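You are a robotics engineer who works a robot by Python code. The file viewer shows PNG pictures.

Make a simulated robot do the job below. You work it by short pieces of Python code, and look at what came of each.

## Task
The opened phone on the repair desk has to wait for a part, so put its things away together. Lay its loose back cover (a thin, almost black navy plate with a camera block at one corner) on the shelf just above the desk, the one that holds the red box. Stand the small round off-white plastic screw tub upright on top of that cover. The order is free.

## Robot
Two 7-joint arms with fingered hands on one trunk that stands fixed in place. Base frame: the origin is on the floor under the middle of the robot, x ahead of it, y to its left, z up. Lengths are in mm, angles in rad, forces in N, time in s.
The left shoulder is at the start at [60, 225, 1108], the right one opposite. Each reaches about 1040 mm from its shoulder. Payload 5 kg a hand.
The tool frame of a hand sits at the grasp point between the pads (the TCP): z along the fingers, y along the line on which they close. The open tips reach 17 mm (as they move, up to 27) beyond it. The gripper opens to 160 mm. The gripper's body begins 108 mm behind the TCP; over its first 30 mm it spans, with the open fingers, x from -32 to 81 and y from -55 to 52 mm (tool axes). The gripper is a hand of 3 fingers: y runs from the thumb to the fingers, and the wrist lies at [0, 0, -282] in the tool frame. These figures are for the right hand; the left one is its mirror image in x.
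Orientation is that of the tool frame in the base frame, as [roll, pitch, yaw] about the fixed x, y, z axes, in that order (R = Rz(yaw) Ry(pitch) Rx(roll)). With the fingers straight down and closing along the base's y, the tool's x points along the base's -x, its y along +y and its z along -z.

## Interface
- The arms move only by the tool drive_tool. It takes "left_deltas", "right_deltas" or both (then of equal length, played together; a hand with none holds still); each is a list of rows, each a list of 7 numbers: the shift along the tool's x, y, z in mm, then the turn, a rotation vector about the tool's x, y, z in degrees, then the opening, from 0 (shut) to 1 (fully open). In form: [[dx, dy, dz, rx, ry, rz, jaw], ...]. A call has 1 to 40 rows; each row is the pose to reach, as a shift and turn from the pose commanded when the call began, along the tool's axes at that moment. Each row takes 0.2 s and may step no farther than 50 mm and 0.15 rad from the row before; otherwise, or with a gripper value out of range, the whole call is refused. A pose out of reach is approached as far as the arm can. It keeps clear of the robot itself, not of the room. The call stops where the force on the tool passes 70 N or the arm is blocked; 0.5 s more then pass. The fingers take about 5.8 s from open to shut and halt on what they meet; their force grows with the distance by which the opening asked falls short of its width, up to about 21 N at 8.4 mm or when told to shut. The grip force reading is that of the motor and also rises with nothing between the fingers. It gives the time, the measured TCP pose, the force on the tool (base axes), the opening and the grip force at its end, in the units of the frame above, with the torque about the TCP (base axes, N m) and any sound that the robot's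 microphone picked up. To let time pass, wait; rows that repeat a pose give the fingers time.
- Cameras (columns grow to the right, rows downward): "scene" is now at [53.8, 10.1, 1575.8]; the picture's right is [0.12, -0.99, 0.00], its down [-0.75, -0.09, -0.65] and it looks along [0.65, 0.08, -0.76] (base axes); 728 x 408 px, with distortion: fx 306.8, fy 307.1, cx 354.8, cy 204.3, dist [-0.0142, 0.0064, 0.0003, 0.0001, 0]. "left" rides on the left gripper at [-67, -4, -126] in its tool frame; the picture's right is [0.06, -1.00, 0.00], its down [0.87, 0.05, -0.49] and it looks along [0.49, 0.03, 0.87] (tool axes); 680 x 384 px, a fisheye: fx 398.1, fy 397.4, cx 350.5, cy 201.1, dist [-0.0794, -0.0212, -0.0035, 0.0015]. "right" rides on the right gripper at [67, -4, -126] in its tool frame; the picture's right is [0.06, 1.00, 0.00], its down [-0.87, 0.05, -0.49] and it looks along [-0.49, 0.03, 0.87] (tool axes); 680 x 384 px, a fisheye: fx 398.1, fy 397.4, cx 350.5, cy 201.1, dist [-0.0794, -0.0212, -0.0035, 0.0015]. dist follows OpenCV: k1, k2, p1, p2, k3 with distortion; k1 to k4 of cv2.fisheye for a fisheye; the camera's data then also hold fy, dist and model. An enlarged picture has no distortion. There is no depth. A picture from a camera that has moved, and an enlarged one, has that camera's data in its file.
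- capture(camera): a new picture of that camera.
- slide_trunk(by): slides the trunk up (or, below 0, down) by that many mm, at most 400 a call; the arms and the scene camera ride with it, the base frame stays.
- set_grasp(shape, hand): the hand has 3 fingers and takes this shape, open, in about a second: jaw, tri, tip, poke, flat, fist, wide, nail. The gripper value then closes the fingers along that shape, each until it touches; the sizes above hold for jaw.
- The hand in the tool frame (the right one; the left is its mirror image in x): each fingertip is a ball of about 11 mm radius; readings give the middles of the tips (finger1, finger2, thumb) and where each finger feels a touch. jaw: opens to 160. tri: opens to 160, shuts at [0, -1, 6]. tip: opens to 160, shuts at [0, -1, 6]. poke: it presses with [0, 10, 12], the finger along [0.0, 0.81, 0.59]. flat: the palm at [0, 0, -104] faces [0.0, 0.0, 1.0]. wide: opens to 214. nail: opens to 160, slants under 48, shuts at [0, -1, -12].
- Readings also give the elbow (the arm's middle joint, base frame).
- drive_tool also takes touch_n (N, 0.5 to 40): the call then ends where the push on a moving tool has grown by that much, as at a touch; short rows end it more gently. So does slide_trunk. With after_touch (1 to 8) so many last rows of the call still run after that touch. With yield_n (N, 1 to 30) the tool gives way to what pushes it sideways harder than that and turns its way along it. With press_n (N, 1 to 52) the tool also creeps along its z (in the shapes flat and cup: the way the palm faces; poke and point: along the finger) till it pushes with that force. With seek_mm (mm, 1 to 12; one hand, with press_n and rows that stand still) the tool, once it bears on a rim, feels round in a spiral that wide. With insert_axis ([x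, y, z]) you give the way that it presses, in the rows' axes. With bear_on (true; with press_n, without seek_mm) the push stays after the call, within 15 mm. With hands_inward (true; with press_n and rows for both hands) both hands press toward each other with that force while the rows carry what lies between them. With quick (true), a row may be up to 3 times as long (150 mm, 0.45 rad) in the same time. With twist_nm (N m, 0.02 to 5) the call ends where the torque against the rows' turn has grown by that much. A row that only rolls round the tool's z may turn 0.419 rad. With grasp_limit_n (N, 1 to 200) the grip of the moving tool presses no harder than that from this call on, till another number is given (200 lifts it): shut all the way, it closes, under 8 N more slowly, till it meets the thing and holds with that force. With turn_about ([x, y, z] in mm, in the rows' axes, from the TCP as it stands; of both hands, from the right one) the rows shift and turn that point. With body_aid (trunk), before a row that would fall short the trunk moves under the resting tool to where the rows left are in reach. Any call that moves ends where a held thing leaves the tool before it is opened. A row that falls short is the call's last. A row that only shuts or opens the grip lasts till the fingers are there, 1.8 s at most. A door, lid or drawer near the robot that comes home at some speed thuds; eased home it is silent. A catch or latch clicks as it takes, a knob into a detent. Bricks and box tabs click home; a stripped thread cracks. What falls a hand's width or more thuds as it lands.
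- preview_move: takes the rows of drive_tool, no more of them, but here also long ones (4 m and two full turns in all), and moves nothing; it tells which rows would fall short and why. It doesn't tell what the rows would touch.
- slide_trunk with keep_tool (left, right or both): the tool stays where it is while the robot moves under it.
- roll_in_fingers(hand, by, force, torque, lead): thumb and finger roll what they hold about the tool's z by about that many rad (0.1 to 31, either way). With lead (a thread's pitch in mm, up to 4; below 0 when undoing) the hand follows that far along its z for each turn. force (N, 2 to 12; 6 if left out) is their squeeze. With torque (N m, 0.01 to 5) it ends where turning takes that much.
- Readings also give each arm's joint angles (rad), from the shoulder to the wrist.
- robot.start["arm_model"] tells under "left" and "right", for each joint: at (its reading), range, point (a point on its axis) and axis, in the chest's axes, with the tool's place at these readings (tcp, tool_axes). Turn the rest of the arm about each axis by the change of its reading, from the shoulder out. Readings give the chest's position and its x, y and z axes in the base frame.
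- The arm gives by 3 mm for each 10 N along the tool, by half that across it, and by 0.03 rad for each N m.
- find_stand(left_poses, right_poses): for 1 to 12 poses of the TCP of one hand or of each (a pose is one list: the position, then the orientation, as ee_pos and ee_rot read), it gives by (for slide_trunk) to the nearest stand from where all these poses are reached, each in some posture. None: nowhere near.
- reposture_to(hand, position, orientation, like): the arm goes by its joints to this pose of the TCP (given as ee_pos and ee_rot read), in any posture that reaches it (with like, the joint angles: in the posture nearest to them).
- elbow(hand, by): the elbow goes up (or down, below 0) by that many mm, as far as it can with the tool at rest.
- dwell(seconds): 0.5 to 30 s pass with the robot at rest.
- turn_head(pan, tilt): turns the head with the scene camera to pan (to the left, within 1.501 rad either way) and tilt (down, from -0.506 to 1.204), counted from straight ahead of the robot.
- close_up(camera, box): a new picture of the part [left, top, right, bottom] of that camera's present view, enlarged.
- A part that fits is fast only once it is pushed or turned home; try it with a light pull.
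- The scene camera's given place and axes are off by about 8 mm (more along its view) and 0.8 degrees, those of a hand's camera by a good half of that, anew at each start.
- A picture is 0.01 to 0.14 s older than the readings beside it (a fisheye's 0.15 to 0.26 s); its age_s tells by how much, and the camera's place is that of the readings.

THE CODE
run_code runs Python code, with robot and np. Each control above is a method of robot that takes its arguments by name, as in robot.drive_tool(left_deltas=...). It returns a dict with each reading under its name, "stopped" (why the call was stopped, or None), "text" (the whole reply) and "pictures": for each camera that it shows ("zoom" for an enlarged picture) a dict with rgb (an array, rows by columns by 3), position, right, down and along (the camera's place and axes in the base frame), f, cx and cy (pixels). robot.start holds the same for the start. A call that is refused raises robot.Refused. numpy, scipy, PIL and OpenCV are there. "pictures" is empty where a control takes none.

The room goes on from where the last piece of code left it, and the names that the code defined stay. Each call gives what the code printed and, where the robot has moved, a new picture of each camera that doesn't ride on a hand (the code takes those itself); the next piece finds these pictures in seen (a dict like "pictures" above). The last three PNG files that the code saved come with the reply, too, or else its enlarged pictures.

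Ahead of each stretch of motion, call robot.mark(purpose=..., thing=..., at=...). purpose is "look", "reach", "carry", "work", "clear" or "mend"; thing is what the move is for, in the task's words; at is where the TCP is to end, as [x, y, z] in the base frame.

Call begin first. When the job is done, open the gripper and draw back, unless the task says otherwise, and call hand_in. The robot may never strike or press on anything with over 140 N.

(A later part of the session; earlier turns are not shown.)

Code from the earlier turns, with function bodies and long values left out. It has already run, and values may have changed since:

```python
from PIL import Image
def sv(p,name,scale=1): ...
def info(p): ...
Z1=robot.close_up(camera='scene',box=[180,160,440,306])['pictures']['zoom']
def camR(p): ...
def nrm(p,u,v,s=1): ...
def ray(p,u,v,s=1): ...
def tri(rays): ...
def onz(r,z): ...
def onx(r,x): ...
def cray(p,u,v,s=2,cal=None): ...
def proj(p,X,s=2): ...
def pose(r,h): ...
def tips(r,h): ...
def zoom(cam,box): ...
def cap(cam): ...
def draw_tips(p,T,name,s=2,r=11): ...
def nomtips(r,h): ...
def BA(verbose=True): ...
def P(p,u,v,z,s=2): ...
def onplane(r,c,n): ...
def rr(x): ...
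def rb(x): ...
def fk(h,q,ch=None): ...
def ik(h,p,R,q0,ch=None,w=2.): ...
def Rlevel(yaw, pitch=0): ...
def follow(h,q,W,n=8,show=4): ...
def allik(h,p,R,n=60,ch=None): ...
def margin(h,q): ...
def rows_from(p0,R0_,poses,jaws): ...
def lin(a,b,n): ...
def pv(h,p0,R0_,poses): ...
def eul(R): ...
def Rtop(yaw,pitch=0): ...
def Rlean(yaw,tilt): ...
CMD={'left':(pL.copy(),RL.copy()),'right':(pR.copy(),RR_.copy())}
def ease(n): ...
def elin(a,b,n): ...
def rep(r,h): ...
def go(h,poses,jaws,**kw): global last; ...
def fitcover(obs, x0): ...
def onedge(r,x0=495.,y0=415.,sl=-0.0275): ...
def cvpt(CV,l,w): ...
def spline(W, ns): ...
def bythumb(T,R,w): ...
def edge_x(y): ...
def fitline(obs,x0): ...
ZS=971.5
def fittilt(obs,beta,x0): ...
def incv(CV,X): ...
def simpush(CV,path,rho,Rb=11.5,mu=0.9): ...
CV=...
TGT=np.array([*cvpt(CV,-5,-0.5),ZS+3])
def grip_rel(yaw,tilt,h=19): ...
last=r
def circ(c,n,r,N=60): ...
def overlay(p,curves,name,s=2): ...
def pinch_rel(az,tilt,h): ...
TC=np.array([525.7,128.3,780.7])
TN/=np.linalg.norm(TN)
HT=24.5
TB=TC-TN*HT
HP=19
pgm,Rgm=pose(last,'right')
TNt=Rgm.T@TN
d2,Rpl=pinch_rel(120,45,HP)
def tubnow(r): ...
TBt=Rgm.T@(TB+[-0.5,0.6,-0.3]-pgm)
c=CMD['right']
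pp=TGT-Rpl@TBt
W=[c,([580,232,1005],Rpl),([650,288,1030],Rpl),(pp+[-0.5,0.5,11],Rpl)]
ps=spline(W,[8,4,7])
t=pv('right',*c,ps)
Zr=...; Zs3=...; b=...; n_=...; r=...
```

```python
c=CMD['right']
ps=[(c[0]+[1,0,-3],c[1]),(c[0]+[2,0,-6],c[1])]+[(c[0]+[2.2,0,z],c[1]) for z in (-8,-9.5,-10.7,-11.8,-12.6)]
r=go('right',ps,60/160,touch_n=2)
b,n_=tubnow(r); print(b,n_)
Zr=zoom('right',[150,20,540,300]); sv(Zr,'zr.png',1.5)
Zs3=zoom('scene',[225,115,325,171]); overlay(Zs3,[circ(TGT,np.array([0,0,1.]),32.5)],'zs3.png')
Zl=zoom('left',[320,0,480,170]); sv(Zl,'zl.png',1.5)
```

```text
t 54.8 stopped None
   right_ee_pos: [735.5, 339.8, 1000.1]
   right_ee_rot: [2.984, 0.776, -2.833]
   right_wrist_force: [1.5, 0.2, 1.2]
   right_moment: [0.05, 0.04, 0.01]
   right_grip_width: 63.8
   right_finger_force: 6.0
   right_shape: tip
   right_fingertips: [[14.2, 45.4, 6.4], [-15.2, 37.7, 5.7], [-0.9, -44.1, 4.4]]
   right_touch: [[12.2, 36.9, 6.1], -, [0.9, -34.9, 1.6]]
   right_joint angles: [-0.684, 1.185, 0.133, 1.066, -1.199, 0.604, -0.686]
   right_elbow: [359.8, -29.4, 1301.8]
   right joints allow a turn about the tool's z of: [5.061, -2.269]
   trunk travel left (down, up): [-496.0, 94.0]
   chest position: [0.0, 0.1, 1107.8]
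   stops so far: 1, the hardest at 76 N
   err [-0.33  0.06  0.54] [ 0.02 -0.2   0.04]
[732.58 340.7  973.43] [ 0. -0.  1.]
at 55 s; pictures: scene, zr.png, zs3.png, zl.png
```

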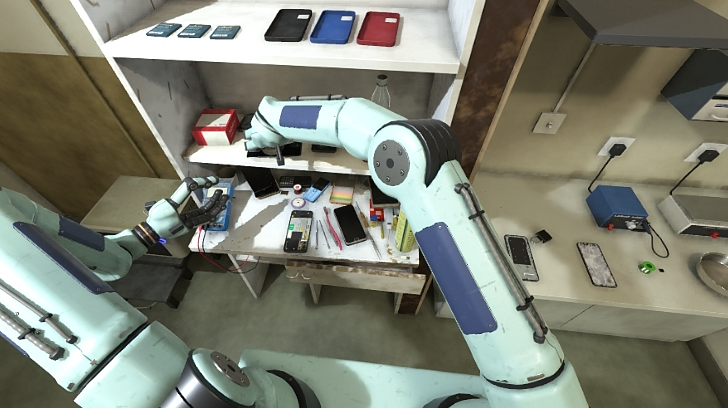

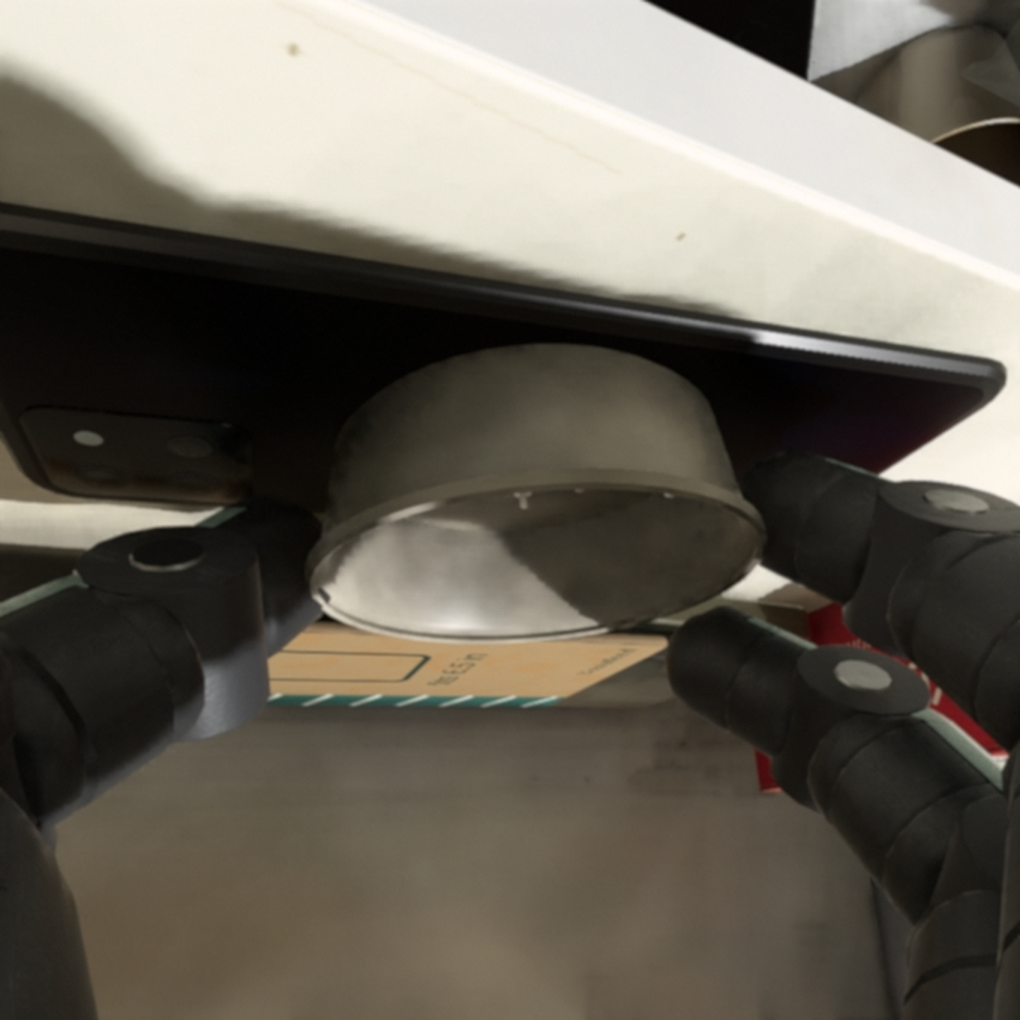

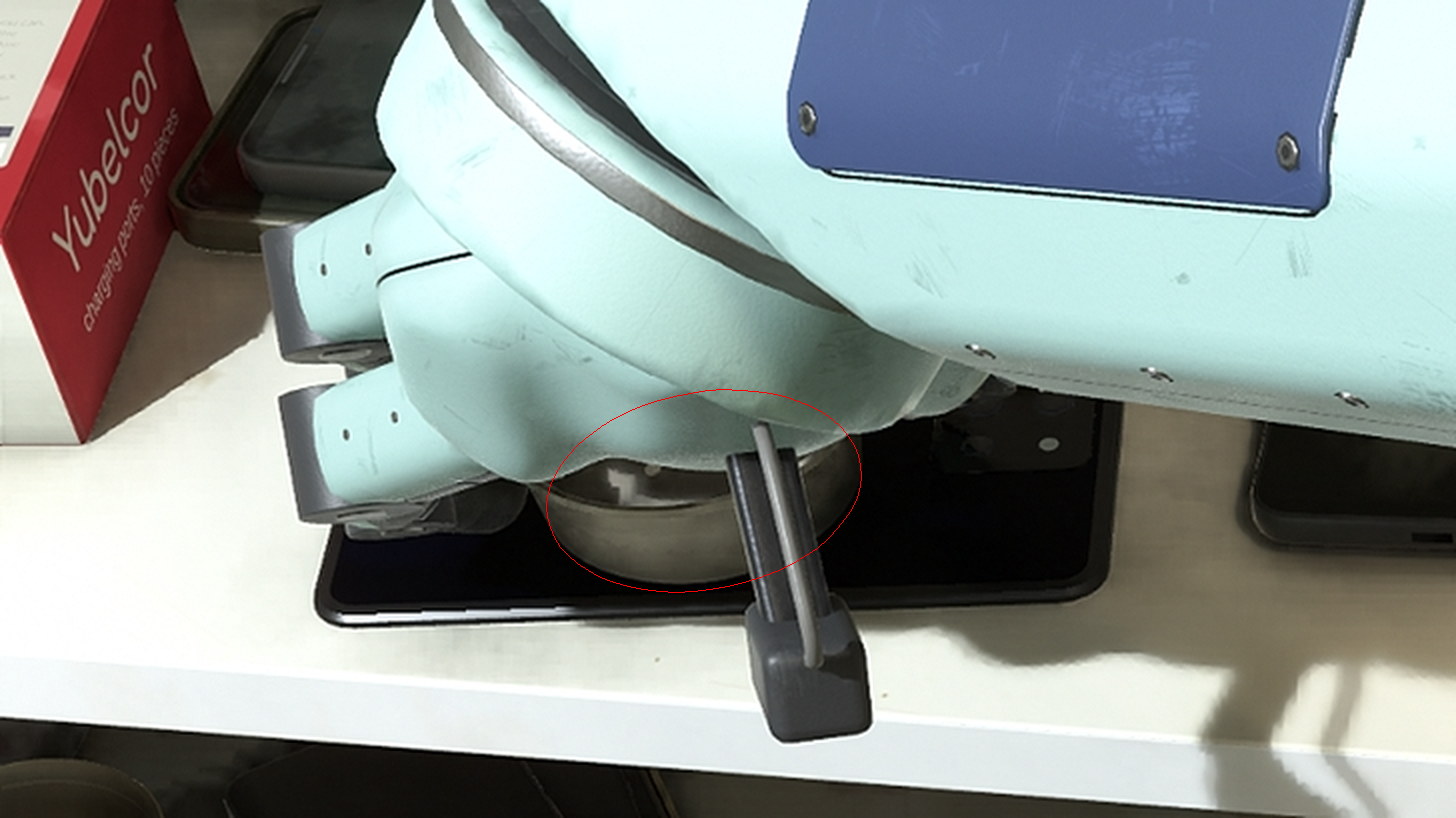

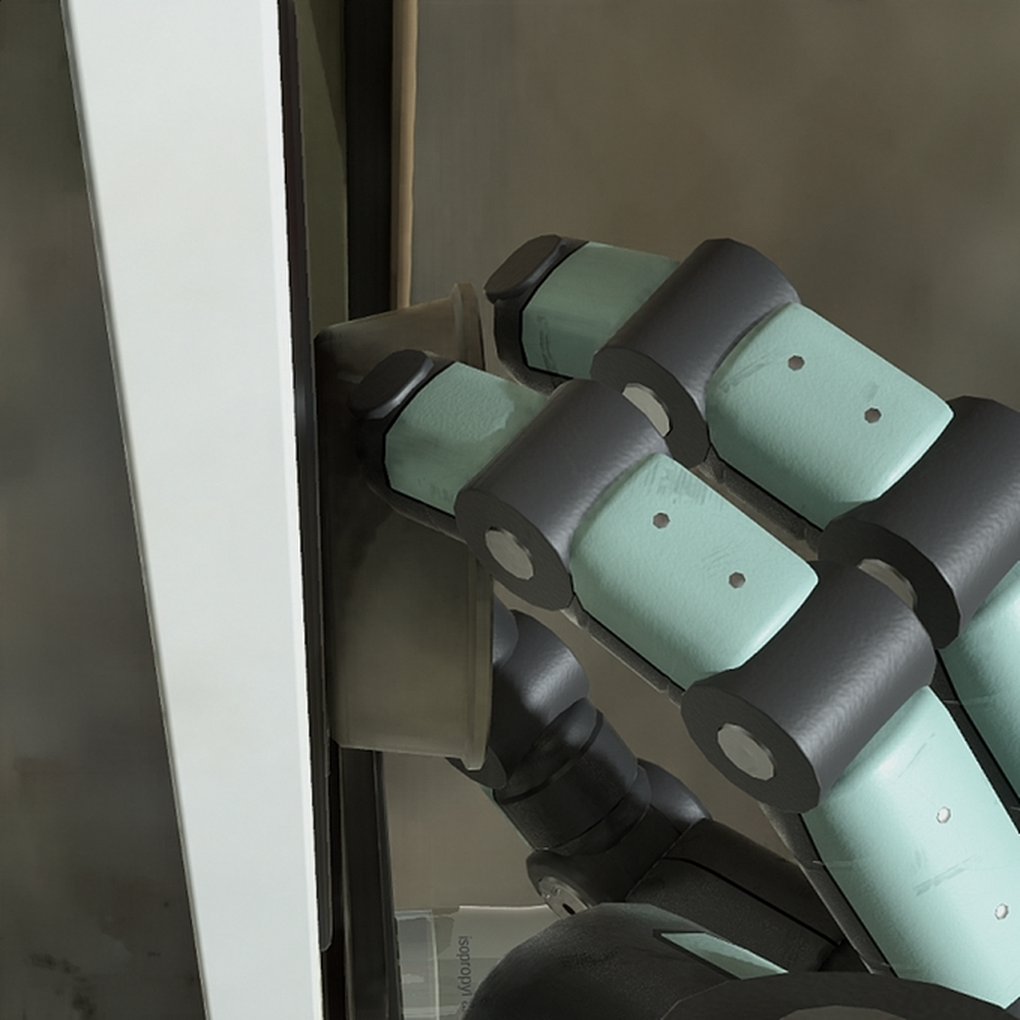

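```python
c=CMD['right']
robot.mark(purpose='clear',thing='screw tub',at=[570,190,1050])
r=go('right',[c],98/160)
Zr=zoom('right',[150,20,540,300]); sv(Zr,'zr.png',1.5)
back=np.array([-np.cos(np.radians(30)),-np.sin(np.radians(30)),0])
RET=spline([c,(c[0]+back*30+[0,0,24],c[1]),(np.array([570,190,1050.]),c[1])],[3,8])
print(pv('right',*c,RET)); print([np.round(p_+R_@[0,0,-282]).tolist() for p_,R_ in RET[:5]])
```

```text
t 56.6 stopped None
   right_ee_pos: [735.0, 339.4, 999.8]
   right_ee_rot: [2.986, 0.777, -2.831]
   right_wrist_force: [1.1, 0.3, -0.1]
   right_mean force: [-0.05, 0.07, 0.42]
   right_moment: [-0.02, -0.01, 0.0]
   right_grip_width: 97.7
   right_finger_force: 0.0
   right_shape: tip
   right_fingertips: [[15.2, 60.4, 6.8], [-15.0, 58.6, 6.0], [0.3, -60.0, 5.1]]
   right_joint angles: [-0.684, 1.183, 0.129, 1.072, -1.201, 0.6, -0.681]
   right_elbow: [355.4, -33.4, 1306.9]
   right joints allow a turn about the tool's z of: [5.061, -2.269]
   trunk travel left (down, up): [-496.0, 94.0]
   chest position: [0.1, 0.2, 1107.8]
   stops so far: 1, the hardest at 76 N
   err [-0.83 -0.34  0.24] [-0.04 -0.28  0.07]
rows 11 max step 33.7 0.0
every row is in reach
[[560.0, 236.0, 1204.0], [550.0, 231.0, 1215.0], [538.0, 223.0, 1223.0], [524.0, 212.0, 1228.0], [504.0, 194.0, 1233.0]]
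at 57 s; pictures: scene, zr.png
```

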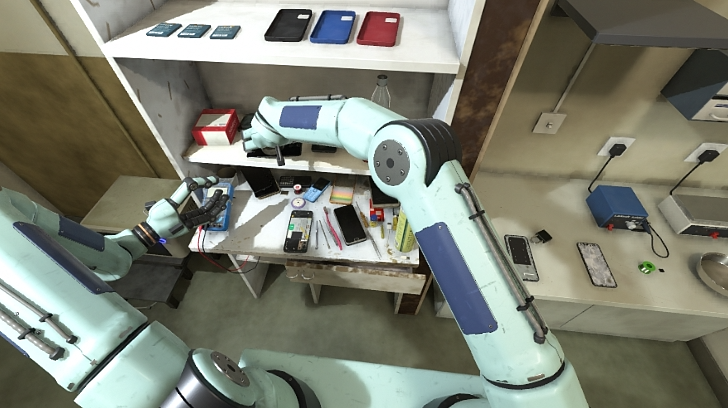

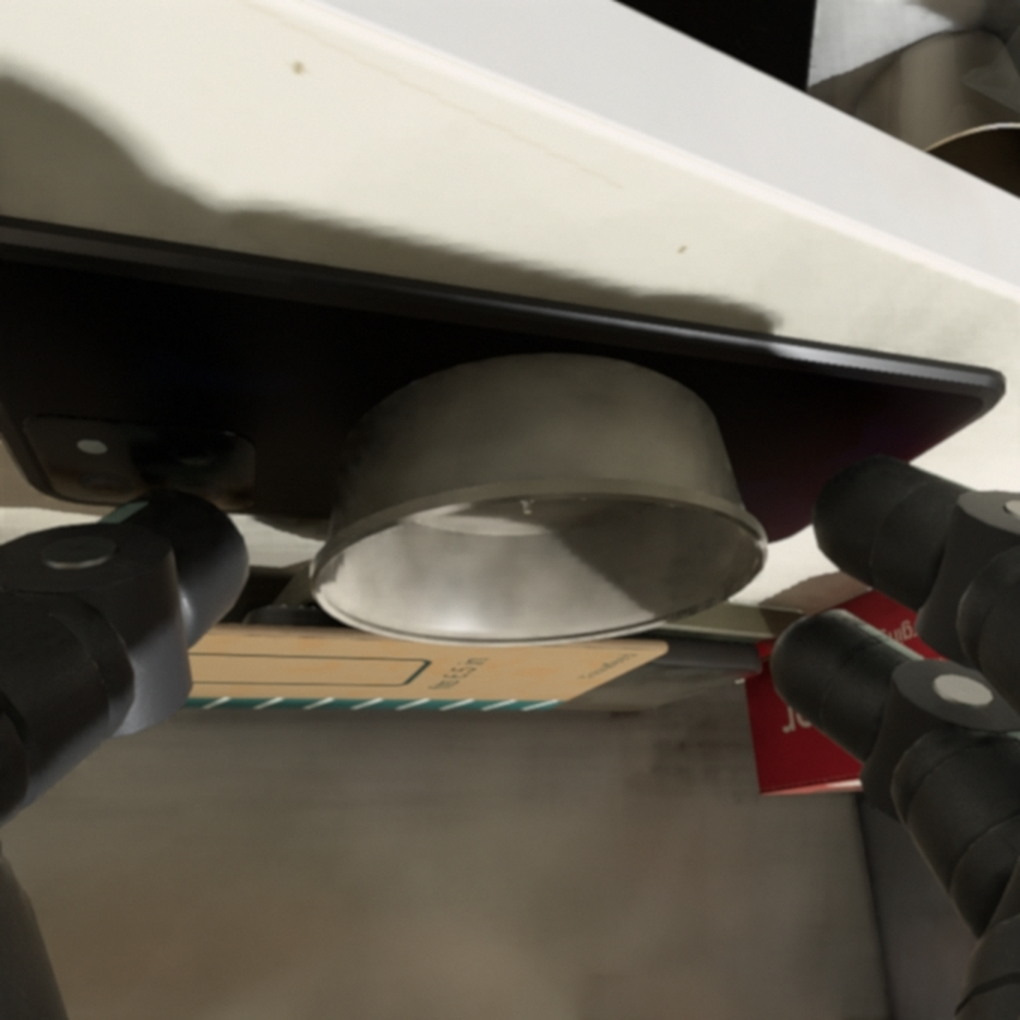

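```python
r=go('right',RET,list(np.minimum(98+5*np.arange(1,12),140)/160))
Zs3=zoom('scene',[215,118,325,180]); sv(Zs3,'zs3.png',2)
Zl=zoom('left',[320,0,480,170]); sv(Zl,'zl.png',1.5)
R3=cap('right'); sv(R3,'r3.png',2)
```

```text
t 59.1 stopped None
   right_ee_pos: [571.0, 190.5, 1049.3]
   right_ee_rot: [2.984, 0.779, -2.83]
   right_wrist_force: [0.0, -0.3, 0.5]
   right_moment: [-0.02, -0.01, -0.02]
   right_grip_width: 138.2
   right_finger_force: 0.0
   right_shape: tip
   right_fingertips: [[14.9, 80.2, 5.6], [-15.2, 80.0, 5.8], [0.0, -83.0, 5.1]]
   right_joint angles: [-0.941, 0.623, -0.19, 1.979, -1.658, 0.323, 0.166]
   right_elbow: [222.7, -129.5, 1464.2]
   right joints allow a turn about the tool's z of: [2.967, -3.142]
   trunk travel left (down, up): [-496.0, 94.0]
   chest position: [0.1, 0.1, 1107.3]
   stops so far: 1, the hardest at 76 N
   err [ 1.   0.5 -0.7] [ 0.07 -0.36  0.21]
at 59 s; pictures: scene, zs3.png, zl.png, r3.png
```

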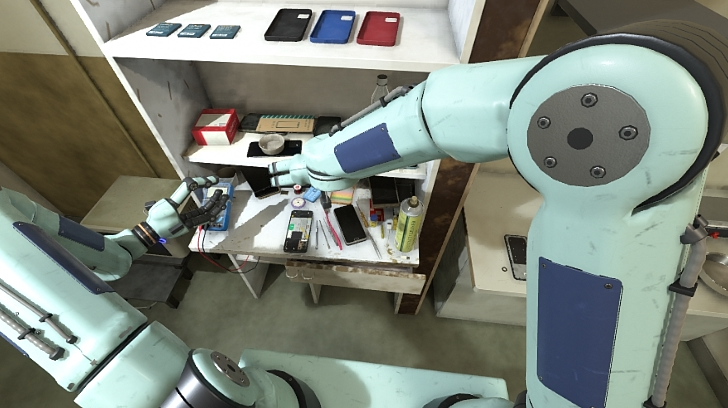

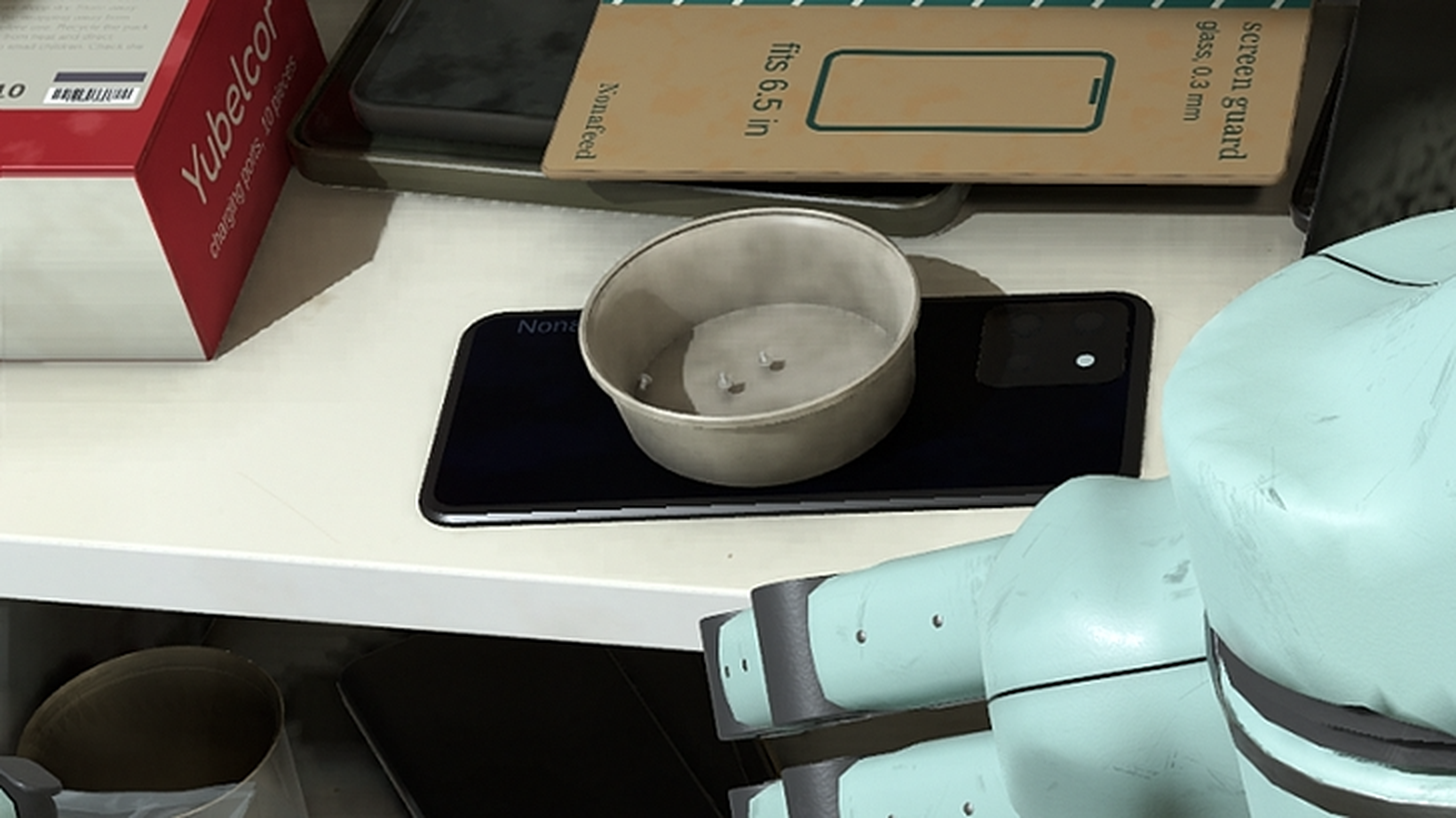

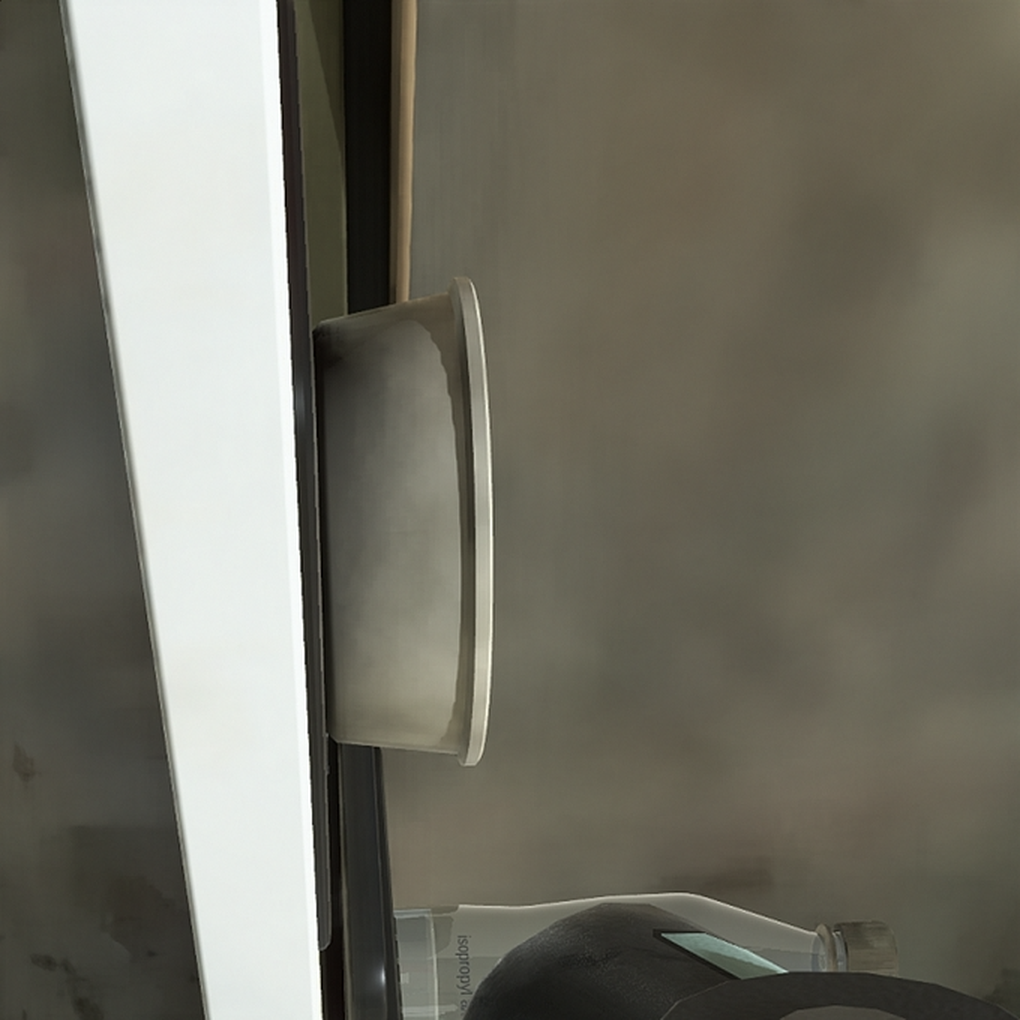

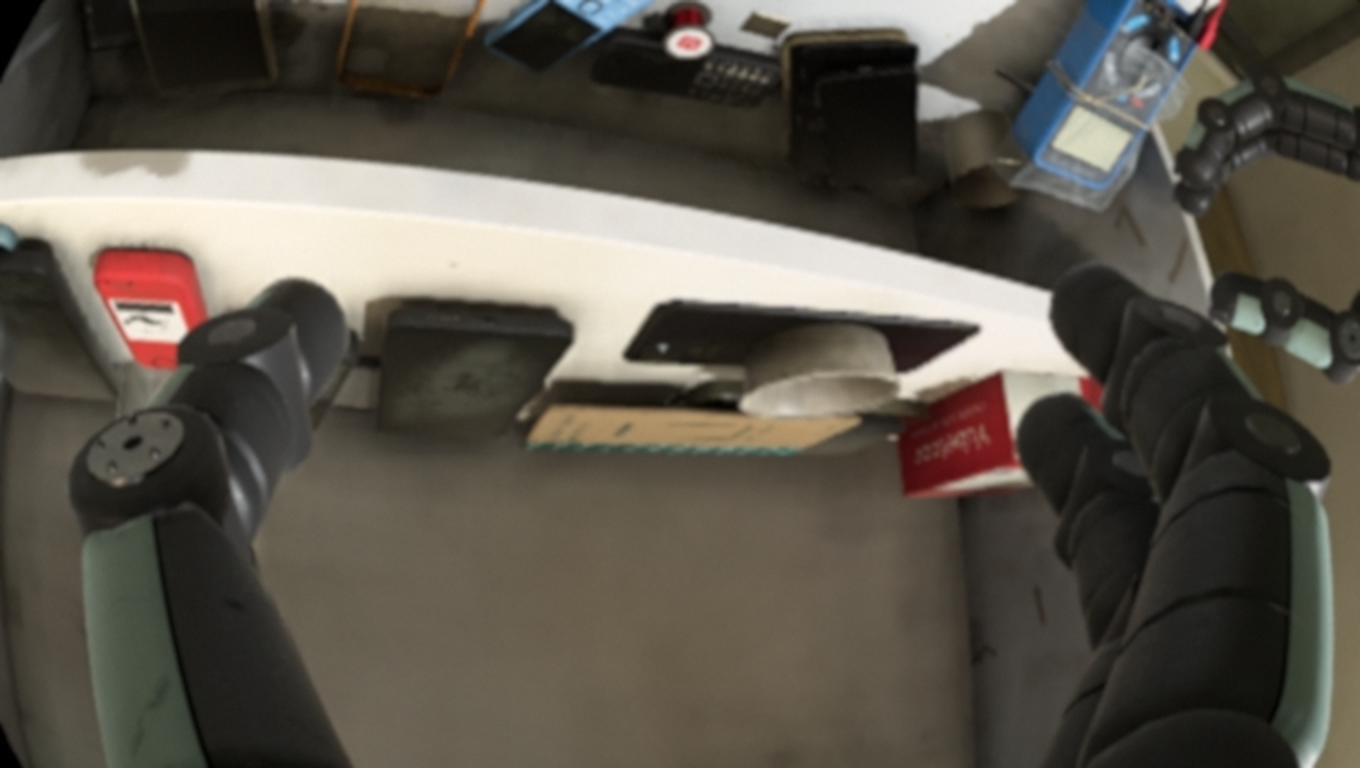

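```python
Z9=zoom('scene',[180,160,440,306])
Image.fromarray(np.vstack([Z1['rgb'],Z9['rgb']])).resize((1165,1309),Image.LANCZOS).save('cmp.png')
```

```text
at 59 s; pictures: cmp.png
```

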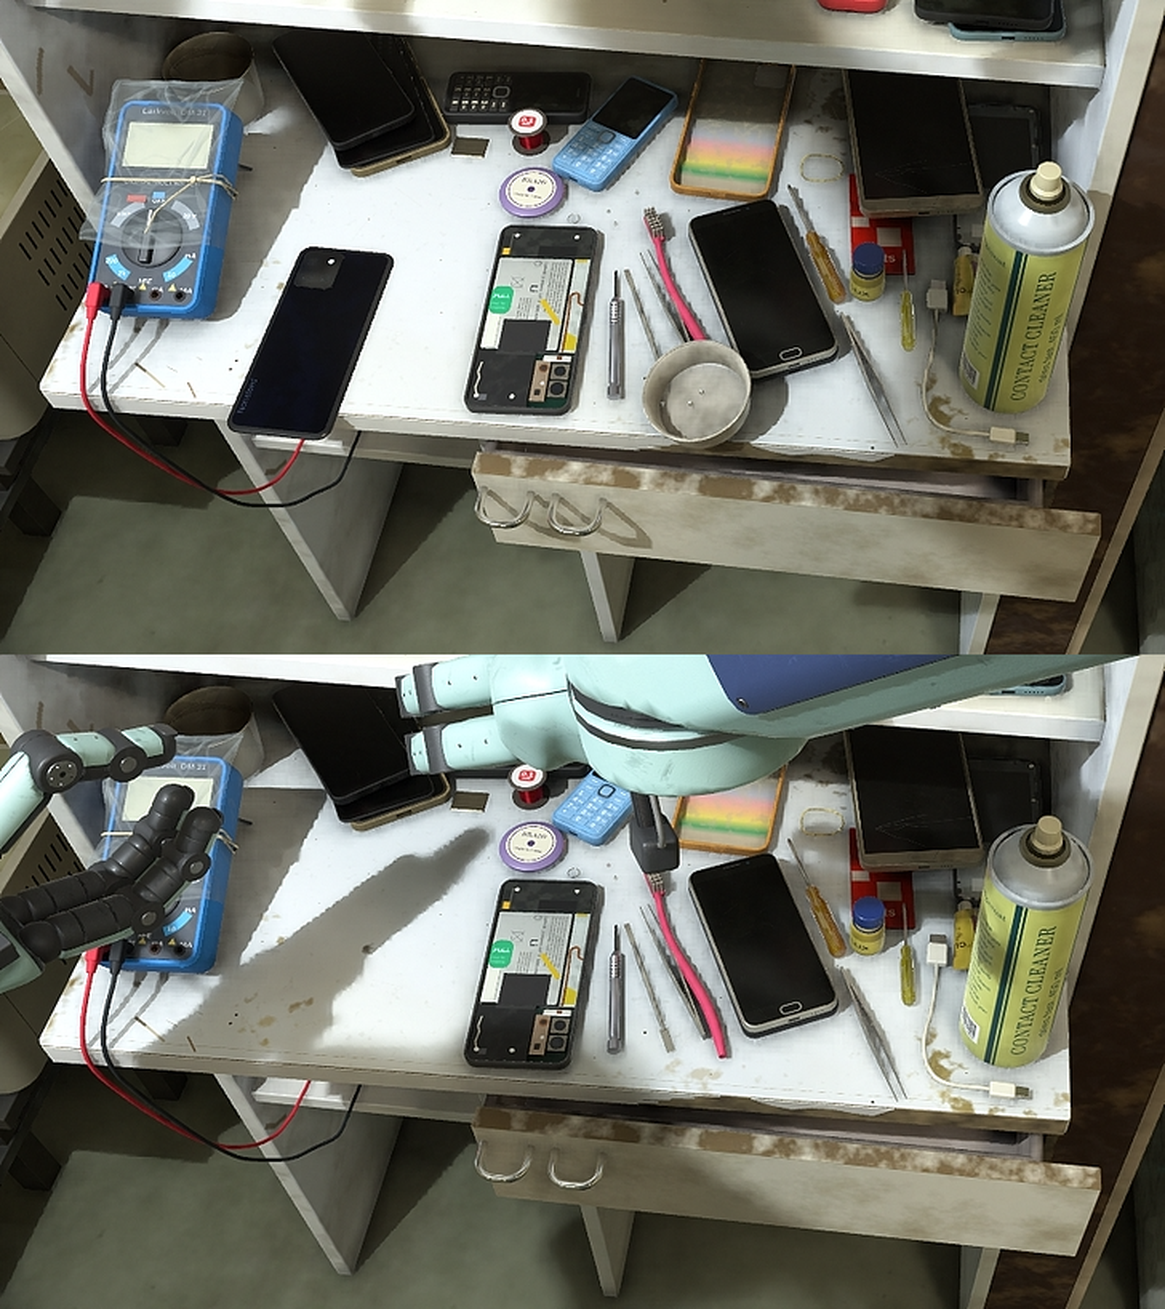

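Request:
hand_in()

```text
Handed in.
```

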